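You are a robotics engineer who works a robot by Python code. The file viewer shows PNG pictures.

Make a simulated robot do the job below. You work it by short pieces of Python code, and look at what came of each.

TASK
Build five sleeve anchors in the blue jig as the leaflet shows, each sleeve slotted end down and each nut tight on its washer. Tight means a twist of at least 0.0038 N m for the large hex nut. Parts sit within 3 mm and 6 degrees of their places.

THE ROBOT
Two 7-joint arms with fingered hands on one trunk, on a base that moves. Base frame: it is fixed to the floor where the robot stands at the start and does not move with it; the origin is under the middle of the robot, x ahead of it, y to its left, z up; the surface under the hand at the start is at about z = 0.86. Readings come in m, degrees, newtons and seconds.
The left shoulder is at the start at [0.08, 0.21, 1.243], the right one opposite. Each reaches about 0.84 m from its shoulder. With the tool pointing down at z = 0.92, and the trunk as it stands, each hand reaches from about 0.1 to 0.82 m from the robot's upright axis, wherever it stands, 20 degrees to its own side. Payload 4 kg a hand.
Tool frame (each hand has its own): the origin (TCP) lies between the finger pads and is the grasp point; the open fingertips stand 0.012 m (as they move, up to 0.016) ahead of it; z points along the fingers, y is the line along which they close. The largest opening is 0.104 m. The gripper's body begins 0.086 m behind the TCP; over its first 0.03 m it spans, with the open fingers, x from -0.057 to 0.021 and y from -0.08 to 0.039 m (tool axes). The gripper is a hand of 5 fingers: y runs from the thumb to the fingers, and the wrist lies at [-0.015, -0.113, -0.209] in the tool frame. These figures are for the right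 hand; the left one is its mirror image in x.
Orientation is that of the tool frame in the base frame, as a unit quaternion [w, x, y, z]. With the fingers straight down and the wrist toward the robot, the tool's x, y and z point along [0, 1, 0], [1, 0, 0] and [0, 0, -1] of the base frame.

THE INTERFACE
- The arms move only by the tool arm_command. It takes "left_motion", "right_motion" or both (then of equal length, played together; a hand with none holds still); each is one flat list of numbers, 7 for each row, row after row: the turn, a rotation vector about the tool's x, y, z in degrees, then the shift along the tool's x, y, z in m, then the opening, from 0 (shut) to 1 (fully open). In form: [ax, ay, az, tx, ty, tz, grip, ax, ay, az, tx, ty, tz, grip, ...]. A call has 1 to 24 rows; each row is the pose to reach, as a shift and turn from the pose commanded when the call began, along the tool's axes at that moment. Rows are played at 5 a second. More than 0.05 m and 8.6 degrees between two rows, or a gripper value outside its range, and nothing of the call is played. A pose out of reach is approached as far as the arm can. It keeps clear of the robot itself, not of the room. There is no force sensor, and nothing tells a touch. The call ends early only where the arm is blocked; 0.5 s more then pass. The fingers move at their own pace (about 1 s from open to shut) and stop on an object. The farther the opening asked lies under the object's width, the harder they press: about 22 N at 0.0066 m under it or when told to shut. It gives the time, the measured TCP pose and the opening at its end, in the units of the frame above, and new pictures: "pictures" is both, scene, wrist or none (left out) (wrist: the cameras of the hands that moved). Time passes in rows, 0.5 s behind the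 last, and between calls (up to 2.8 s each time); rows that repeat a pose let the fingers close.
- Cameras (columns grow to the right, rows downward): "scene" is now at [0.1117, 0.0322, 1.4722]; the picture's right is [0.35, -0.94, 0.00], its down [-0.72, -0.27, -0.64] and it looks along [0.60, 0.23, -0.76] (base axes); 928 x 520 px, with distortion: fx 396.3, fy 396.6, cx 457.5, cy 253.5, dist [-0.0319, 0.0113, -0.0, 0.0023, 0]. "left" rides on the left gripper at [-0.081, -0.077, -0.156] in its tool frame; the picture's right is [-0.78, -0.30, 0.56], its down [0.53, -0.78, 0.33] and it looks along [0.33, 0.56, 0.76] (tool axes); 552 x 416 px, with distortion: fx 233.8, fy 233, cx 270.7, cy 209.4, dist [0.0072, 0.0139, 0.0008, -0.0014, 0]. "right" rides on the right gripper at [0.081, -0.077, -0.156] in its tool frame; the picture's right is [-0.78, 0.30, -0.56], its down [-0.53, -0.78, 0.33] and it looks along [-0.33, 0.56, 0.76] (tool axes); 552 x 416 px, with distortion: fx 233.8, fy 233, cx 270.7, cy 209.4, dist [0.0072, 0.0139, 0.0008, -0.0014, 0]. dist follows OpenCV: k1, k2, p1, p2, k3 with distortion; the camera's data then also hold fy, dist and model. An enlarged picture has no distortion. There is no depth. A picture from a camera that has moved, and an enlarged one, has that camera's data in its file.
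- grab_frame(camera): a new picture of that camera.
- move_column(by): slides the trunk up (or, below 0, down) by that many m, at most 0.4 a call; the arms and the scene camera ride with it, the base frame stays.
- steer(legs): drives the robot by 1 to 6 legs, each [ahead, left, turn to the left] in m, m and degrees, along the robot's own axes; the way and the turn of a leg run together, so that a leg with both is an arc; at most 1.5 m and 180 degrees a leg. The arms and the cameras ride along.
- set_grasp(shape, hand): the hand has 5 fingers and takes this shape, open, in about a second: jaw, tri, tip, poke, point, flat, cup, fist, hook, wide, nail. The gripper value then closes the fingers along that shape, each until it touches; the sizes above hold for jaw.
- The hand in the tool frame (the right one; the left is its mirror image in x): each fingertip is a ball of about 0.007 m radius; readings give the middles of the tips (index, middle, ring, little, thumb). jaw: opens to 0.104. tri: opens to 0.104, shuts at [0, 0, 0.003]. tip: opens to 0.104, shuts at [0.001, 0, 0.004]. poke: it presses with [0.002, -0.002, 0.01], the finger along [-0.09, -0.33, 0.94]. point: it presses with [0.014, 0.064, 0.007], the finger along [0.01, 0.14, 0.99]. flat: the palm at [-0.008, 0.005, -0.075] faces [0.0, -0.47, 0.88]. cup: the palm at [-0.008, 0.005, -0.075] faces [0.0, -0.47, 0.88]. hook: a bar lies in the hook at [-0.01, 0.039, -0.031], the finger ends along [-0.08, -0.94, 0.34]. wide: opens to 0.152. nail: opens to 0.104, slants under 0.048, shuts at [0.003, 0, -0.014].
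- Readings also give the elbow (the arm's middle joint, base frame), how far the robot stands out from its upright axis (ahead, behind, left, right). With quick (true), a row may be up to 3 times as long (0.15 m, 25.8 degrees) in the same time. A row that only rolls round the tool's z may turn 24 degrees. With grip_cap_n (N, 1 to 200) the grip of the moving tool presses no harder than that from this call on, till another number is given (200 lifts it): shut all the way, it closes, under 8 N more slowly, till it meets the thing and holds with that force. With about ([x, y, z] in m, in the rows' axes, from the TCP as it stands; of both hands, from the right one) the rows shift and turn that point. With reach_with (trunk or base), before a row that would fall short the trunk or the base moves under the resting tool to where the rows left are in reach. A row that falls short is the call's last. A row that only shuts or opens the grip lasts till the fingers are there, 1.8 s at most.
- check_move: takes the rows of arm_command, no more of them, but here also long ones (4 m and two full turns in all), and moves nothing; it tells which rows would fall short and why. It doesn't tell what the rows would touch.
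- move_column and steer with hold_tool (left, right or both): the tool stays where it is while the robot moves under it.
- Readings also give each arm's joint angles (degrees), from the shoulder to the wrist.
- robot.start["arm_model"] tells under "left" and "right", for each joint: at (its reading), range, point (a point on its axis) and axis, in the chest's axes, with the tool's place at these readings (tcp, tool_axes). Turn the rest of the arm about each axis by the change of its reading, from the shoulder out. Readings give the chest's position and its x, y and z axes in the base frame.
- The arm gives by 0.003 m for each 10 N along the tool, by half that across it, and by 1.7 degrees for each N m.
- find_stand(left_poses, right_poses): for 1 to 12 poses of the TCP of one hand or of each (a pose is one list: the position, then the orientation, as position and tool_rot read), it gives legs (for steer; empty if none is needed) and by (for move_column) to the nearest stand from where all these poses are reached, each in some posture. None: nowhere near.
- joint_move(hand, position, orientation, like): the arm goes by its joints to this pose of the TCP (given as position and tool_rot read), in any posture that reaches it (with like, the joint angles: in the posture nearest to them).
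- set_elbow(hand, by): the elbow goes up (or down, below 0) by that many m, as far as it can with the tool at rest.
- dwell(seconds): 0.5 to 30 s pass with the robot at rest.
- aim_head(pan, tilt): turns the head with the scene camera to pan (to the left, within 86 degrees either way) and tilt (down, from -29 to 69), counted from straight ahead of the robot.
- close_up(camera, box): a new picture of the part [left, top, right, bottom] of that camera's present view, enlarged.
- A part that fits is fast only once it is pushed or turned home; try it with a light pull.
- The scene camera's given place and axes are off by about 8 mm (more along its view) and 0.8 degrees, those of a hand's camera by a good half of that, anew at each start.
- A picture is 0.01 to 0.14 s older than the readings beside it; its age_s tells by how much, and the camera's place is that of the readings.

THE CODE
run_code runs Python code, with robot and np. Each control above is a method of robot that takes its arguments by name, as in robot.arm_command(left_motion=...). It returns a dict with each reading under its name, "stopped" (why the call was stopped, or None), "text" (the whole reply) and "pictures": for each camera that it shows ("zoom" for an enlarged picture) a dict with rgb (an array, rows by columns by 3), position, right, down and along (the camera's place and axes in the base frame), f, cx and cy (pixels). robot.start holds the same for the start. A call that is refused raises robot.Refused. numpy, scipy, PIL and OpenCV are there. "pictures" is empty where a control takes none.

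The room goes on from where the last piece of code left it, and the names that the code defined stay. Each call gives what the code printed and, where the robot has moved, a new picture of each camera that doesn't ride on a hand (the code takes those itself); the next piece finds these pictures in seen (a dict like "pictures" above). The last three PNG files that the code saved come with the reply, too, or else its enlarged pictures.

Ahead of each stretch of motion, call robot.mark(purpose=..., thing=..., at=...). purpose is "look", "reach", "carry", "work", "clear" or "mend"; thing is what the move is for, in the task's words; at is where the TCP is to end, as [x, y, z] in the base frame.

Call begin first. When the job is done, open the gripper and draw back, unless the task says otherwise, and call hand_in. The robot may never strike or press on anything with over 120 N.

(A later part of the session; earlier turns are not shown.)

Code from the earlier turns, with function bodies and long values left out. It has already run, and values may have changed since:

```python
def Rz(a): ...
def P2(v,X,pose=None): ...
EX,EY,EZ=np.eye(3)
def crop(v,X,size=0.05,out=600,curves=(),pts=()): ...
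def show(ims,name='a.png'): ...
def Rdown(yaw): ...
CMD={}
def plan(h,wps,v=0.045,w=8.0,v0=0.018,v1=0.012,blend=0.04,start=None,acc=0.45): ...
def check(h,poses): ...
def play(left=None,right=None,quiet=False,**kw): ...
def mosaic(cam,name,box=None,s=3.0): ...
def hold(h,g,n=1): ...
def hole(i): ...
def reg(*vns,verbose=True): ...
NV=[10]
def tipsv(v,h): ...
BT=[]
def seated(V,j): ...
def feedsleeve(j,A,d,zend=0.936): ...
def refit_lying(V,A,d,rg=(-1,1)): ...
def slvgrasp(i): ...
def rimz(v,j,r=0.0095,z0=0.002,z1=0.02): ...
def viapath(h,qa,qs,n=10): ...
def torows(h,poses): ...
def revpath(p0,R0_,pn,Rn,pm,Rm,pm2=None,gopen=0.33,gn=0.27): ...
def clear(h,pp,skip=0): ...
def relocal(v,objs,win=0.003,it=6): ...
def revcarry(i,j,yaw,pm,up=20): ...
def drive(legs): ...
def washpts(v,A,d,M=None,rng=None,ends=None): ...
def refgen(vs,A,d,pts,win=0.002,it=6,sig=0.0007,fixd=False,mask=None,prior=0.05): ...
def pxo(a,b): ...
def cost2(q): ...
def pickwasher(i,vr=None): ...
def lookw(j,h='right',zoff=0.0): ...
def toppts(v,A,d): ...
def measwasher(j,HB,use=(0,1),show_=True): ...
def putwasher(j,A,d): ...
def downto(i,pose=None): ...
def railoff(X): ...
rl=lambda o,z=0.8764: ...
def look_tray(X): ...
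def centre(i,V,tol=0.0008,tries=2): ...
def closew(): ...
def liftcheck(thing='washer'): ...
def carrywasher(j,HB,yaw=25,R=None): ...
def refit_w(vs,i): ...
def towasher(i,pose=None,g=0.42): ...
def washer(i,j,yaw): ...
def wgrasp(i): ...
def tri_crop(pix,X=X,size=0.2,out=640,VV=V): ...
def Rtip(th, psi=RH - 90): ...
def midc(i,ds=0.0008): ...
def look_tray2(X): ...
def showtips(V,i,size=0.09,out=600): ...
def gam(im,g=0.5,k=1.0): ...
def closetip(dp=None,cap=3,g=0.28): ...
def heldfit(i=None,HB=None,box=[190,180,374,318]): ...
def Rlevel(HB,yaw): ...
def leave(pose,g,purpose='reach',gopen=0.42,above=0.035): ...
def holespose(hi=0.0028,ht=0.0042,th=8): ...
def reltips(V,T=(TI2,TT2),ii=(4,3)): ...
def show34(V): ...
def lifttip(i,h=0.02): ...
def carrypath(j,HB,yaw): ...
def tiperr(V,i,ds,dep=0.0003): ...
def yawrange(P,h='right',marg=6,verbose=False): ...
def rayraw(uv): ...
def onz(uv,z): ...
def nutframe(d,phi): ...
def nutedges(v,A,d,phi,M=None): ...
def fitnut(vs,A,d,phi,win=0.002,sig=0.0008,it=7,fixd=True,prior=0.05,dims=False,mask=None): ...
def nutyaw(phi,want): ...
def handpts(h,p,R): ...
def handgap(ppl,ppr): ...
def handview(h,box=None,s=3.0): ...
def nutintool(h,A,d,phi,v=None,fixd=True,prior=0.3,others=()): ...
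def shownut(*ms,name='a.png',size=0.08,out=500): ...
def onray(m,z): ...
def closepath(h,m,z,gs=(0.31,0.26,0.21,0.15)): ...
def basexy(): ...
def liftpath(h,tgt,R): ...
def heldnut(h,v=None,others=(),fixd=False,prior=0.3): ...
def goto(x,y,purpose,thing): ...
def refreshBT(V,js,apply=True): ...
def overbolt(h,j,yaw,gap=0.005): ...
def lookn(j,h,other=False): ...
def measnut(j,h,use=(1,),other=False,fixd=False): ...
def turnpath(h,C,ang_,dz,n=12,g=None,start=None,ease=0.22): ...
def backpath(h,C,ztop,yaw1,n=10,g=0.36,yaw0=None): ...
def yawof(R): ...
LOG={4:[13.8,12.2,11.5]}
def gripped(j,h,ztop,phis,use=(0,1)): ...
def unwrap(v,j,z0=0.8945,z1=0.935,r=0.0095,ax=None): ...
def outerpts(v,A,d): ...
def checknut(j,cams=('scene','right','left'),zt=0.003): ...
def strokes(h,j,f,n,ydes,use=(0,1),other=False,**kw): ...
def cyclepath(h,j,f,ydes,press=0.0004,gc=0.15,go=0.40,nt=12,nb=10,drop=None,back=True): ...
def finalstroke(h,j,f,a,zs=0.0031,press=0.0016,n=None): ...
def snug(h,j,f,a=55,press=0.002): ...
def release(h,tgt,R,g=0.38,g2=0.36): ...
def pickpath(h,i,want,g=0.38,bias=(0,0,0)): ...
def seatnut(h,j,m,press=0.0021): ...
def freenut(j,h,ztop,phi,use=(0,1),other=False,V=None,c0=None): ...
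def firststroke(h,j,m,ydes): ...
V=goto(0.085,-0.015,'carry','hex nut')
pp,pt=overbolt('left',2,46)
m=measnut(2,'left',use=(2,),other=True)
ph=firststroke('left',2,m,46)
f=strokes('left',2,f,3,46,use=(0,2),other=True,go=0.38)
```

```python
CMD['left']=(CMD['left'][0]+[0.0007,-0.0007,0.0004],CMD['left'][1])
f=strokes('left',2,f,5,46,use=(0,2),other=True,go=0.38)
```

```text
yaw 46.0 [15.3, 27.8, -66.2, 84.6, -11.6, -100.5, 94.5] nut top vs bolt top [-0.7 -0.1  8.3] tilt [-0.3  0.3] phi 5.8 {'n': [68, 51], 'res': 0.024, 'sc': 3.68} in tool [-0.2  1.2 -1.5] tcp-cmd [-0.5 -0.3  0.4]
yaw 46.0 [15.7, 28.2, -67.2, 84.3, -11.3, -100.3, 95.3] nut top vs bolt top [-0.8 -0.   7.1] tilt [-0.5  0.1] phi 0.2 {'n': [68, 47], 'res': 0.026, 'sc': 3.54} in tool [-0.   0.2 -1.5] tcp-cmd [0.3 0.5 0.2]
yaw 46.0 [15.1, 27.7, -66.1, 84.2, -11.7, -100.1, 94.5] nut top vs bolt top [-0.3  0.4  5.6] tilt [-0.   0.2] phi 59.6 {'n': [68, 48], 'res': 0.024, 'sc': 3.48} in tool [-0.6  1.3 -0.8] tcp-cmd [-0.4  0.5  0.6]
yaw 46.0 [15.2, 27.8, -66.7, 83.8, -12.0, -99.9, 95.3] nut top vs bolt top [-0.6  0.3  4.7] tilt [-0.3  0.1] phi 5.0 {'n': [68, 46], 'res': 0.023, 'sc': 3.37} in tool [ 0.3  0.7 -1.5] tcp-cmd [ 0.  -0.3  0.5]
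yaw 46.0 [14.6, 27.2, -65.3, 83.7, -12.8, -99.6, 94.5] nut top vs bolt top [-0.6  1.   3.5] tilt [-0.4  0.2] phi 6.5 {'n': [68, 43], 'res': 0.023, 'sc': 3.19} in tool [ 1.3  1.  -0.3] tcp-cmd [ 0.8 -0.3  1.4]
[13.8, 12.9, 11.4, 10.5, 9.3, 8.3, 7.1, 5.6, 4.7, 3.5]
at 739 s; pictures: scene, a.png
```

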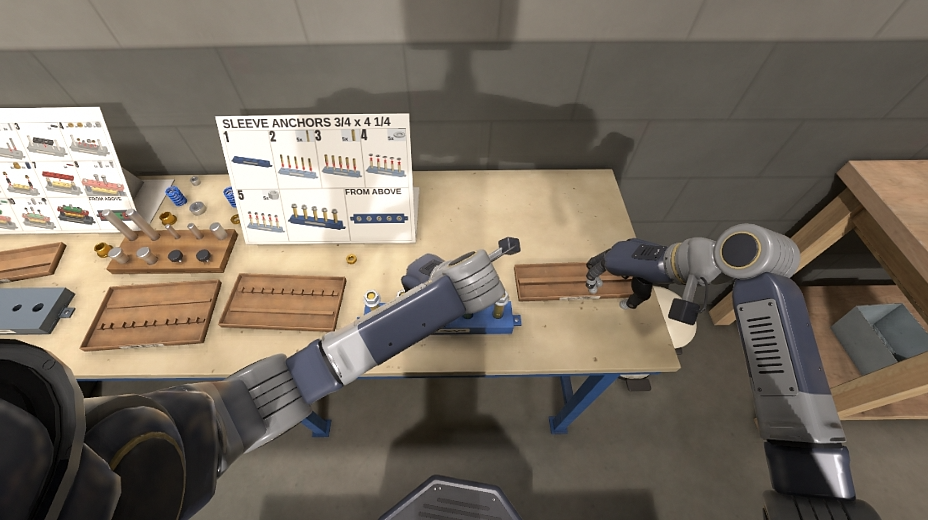

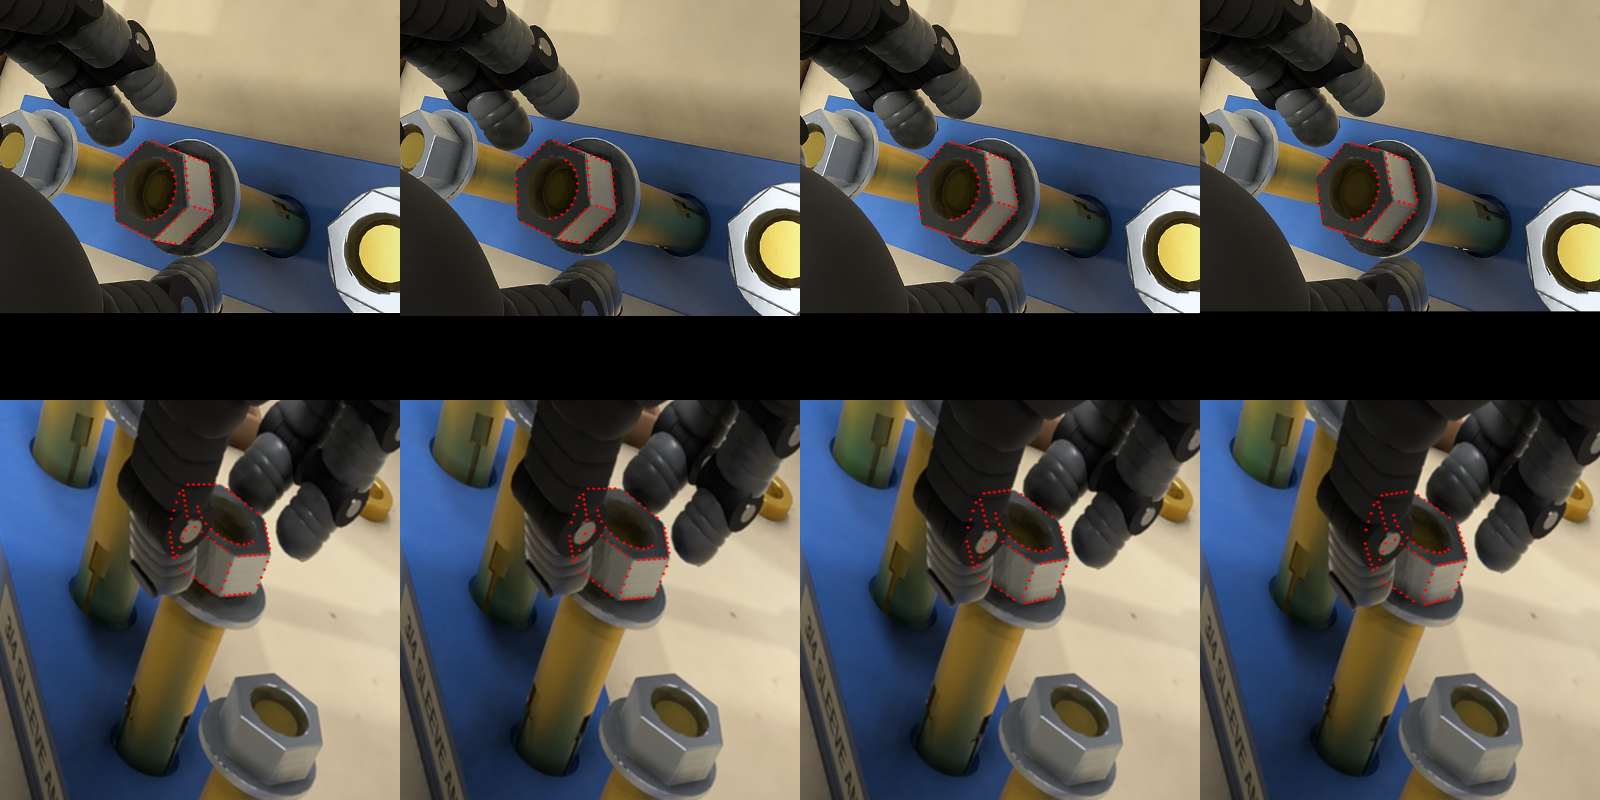

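```python
CMD['left']=(CMD['left'][0]+[0,0,0.0007],CMD['left'][1])
f0=f;finalstroke('left',2,f,125,press=0.0022)
V=lookn(2,'left',True);ax=f['A'][:2]
print('tcp z',(tipsv(V[0],'left')[1][2]-BT[2][2])*1000,(CMD['left'][0][2]-BT[2][2])*1000)
show([[unwrap(f0['V'][0],2,ax=ax),unwrap(f0['V'][2],2,ax=ax)],[unwrap(V[1],2,ax=ax),unwrap(V[2],2,ax=ax)]],'b.png')
show([crop(v,BT[2]-[0,0,0.02],0.12,550) for v in V])
```

```text
left t 742.2 p [0.5546 0.0694 0.9762] off mm [1.1 1.  0.4] deg [-0.3  -0.49 -0.09] grip 0.0196 q [48.5, 54.5, -97.3, 78.4, 85.7, -50.8, -53.9]
tcp z 1.085502667957594 0.0
at 742 s; pictures: scene, b.png, a.png
```

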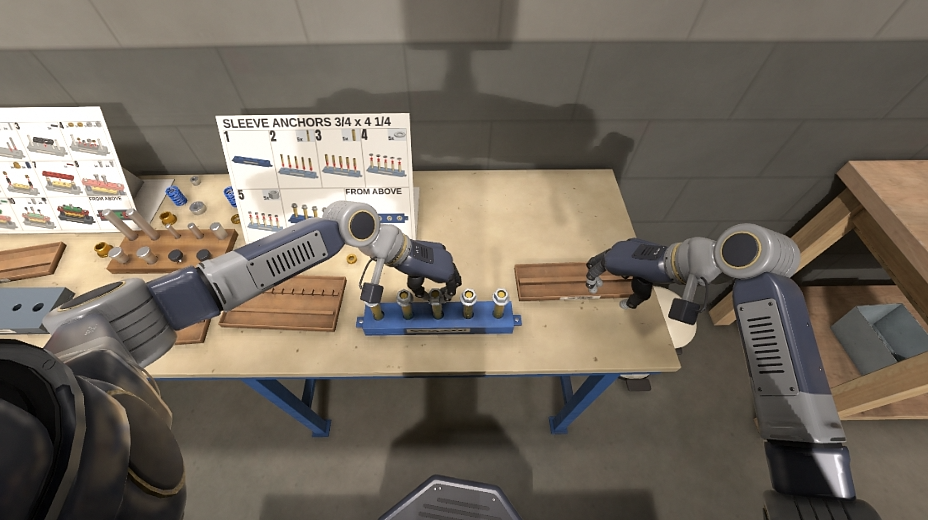

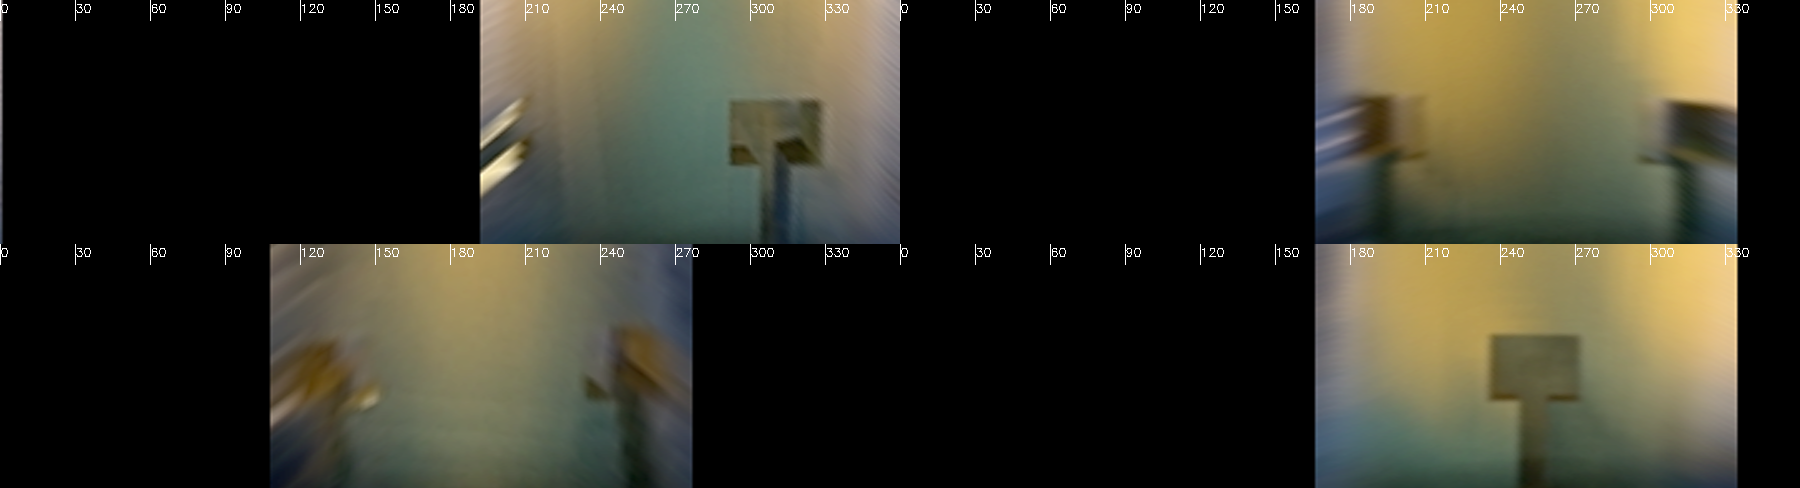

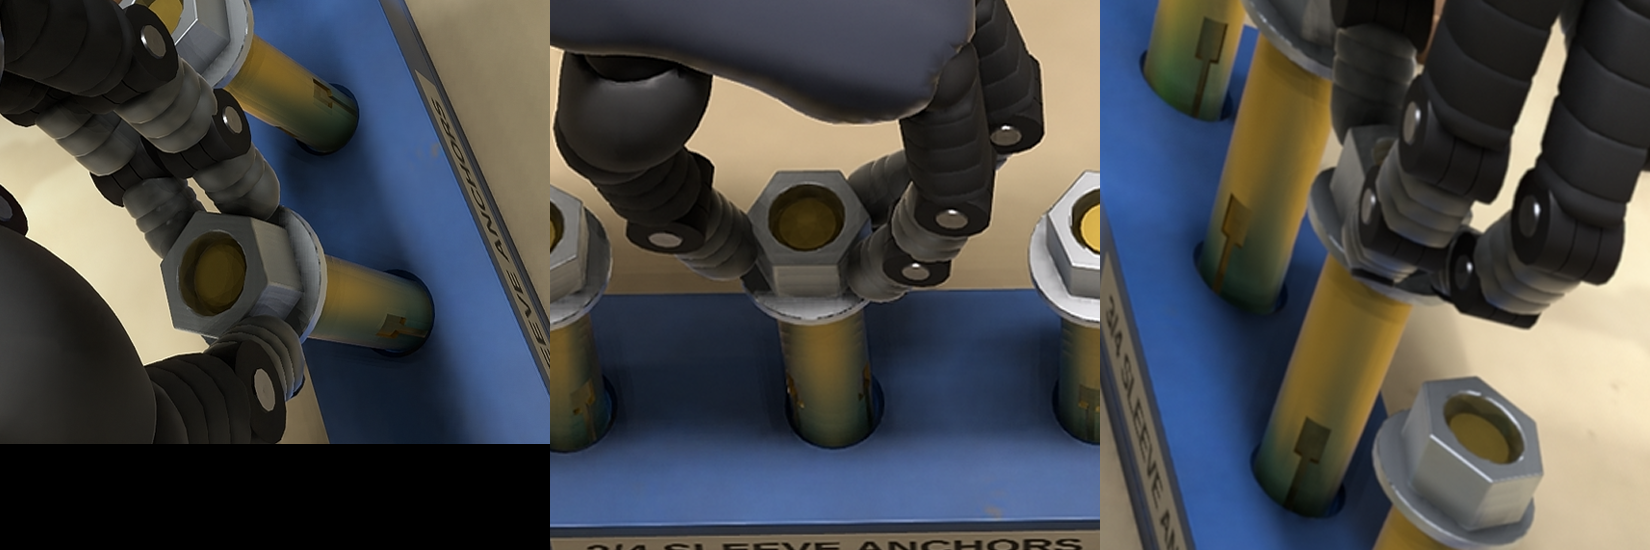

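```python
pl=np.array([0.50,0.27,1.07]);p0,R0_=CMD['left']
pp=[(p0,R0_,0.38)]+plan('left',[(p0+[0,0,0.035],R0_,0.38),(p0+(pl-p0)*0.4+[0,0,0.035],Rdown(-60),0.55),(pl,Rdown(-42),1.0)],v=0.035,v0=0.012,v1=0.012,start=(p0,R0_,0.38))
assert check('left',pp).startswith('every')
pr_,Rr_=CMD['right'];ppr=hold('right',0.38,3)+plan('right',[(pr_+[-0.05,0.04,0.02],Rr_,1.0)],v=0.008,v0=0.006,v1=0.006)
robot.mark(purpose='clear',thing='hex nut',at=list(pl));play(left=pp,right=ppr)
NV[0]+=1;n=NV[0]
V=[mosaic('right',f'R{n}',[0,0,400,300],4.0),mosaic('left',f'L{n}',[200,0,552,300],4.0),mosaic('scene',f'S{n}',[320,230,580,390],6.0)]
reg(*[v['name'] for v in V],verbose=False);ims=[]
for j in range(5):
    vs=[v for v in V if (lambda uv,s:60<uv[0]<s[1]-60 and 60<uv[1]<s[0]-60)(P2(v,BT[j]),v['rgb'].shape)]
    bb=max([fitnut(vs,BT[j]+[-0.0007,0.0003,0.003],EZ,ph,win=0.002,sig=0.0008) for ph in range(0,60,15)],key=lambda x:x[3]['sc'])
    A,d,ph,inf=fitnut(vs,*bb[:3],win=0.0015,sig=0.0004,fixd=False)
    W_,dw,iw=refgen(vs,A-[0,0,0.0134],EZ,outerpts,win=0.0012,sig=0.0005,fixd=True)
    print(j,'nut vs hole',((A[:2]-hole(j)[:2])*1000).round(1),'top z',round(A[2],4),'tilt',np.degrees(d[:2]).round(1),'phi',round(ph%60,1),'washer vs hole',((W_[:2]-hole(j)[:2])*1000).round(1),'nut top-washer top',round((A[2]-W_[2])*1000,1),inf['n'],inf['sc'])
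show([crop(V[2],BT[2]-[0,0,0.03],0.36,1400)[400:1000]],'a.png')
show([crop(V[0],BT[2]-[0,0,0.02],0.25,750),crop(V[1],BT[2]-[0,0,0.02],0.25,750)],'b.png')
```

```text
left t 746.7 p [0.4995 0.2711 1.0693] off mm [-0.5  1.1 -0.7] deg [-0.22 -0.35 -0.35] grip 0.0998 q [93.8, 64.3, -101.4, 105.2, 80.5, -53.4, -31.2]
right t 746.7 p [ 0.4985 -0.1966  1.0669] off mm [0.4 0.7 0.8] deg [-0.01  0.11  0.02] grip 0.103 q [63.9, 25.6, -66.1, 104.7, 51.5, -86.2, -41.6]
0 nut vs hole [0.1 0.5] top z 0.9789 tilt [-0.5 -0.6] phi 9.0 washer vs hole [-0.1  1. ] nut top-washer top 13.8 [60, 62, 64] 3.47
1 nut vs hole [-0.2  0.5] top z 0.9788 tilt [0.1 0.1] phi 36.2 washer vs hole [0.1 0.2] nut top-washer top 13.7 [59, 70, 75] 3.64
2 nut vs hole [-0.2  0.3] top z 0.9788 tilt [ 0.1 -0.3] phi 5.9 washer vs hole [-0.5 -0. ] nut top-washer top 13.6 [44, 61, 74] 3.53
3 nut vs hole [-0.2  0.1] top z 0.9788 tilt [ 0.2 -0.3] phi 58.1 washer vs hole [-0.7  0.6] nut top-washer top 13.5 [52, 65, 74] 3.57
4 nut vs hole [-0.5 -0. ] top z 0.9787 tilt [-0.2 -0.2] phi 2.5 washer vs hole [-0.8 -0.3] nut top-washer top 13.7 [52, 60, 75] 3.29
at 747 s; pictures: scene, a.png, b.png
```

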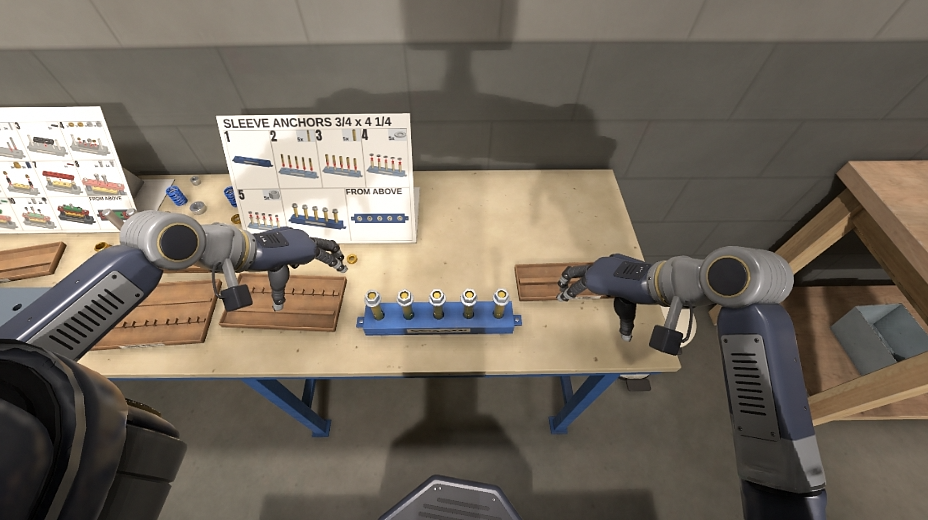

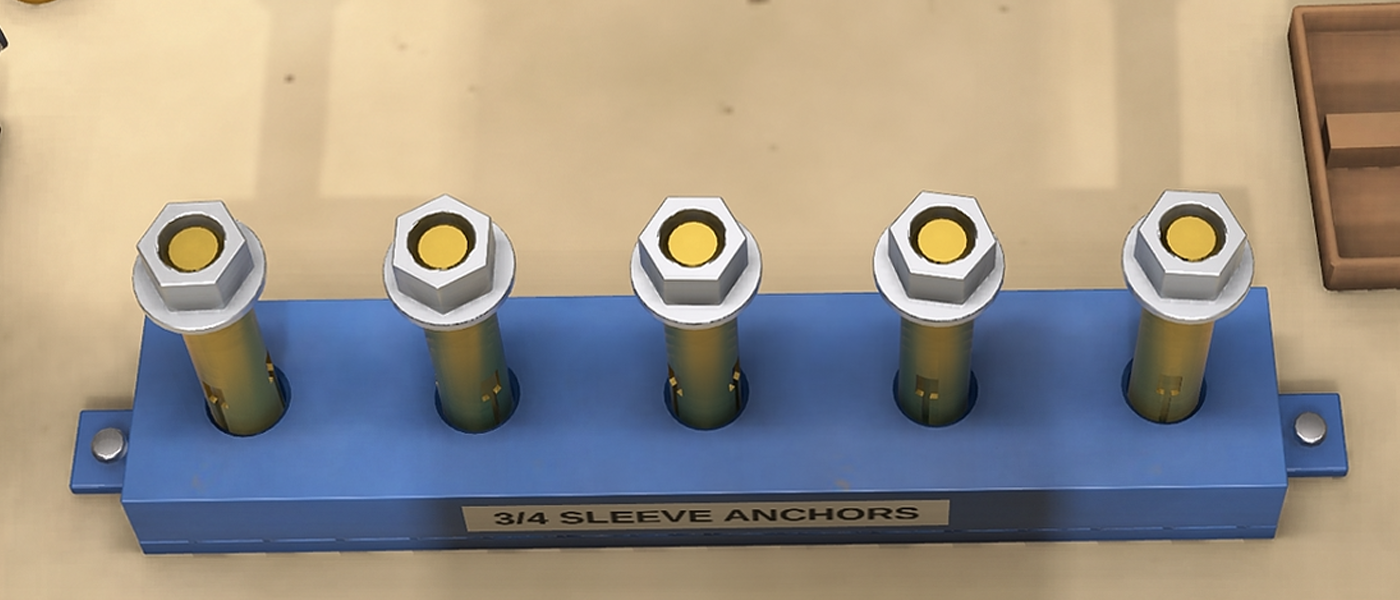

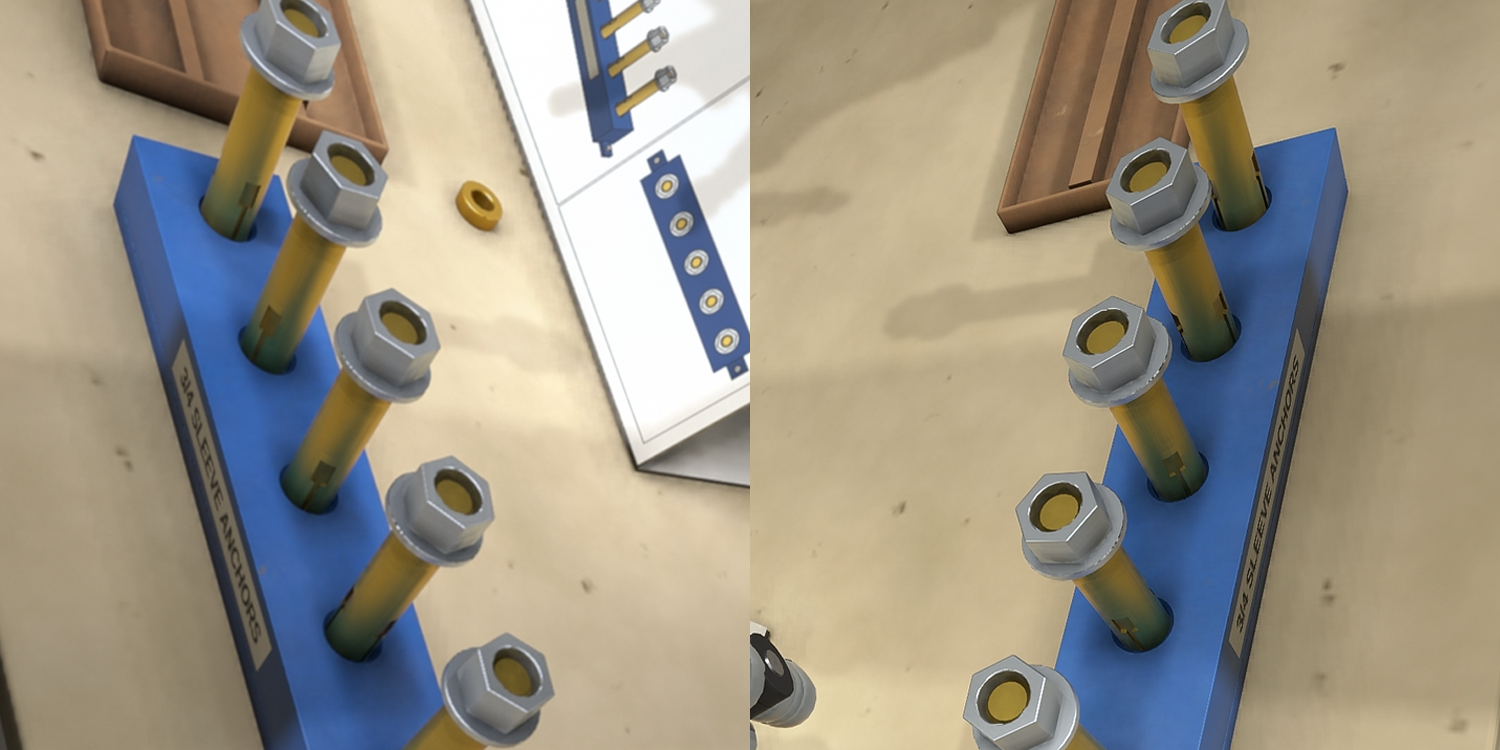

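Request:
hand_in()

```text
Handed in.
```

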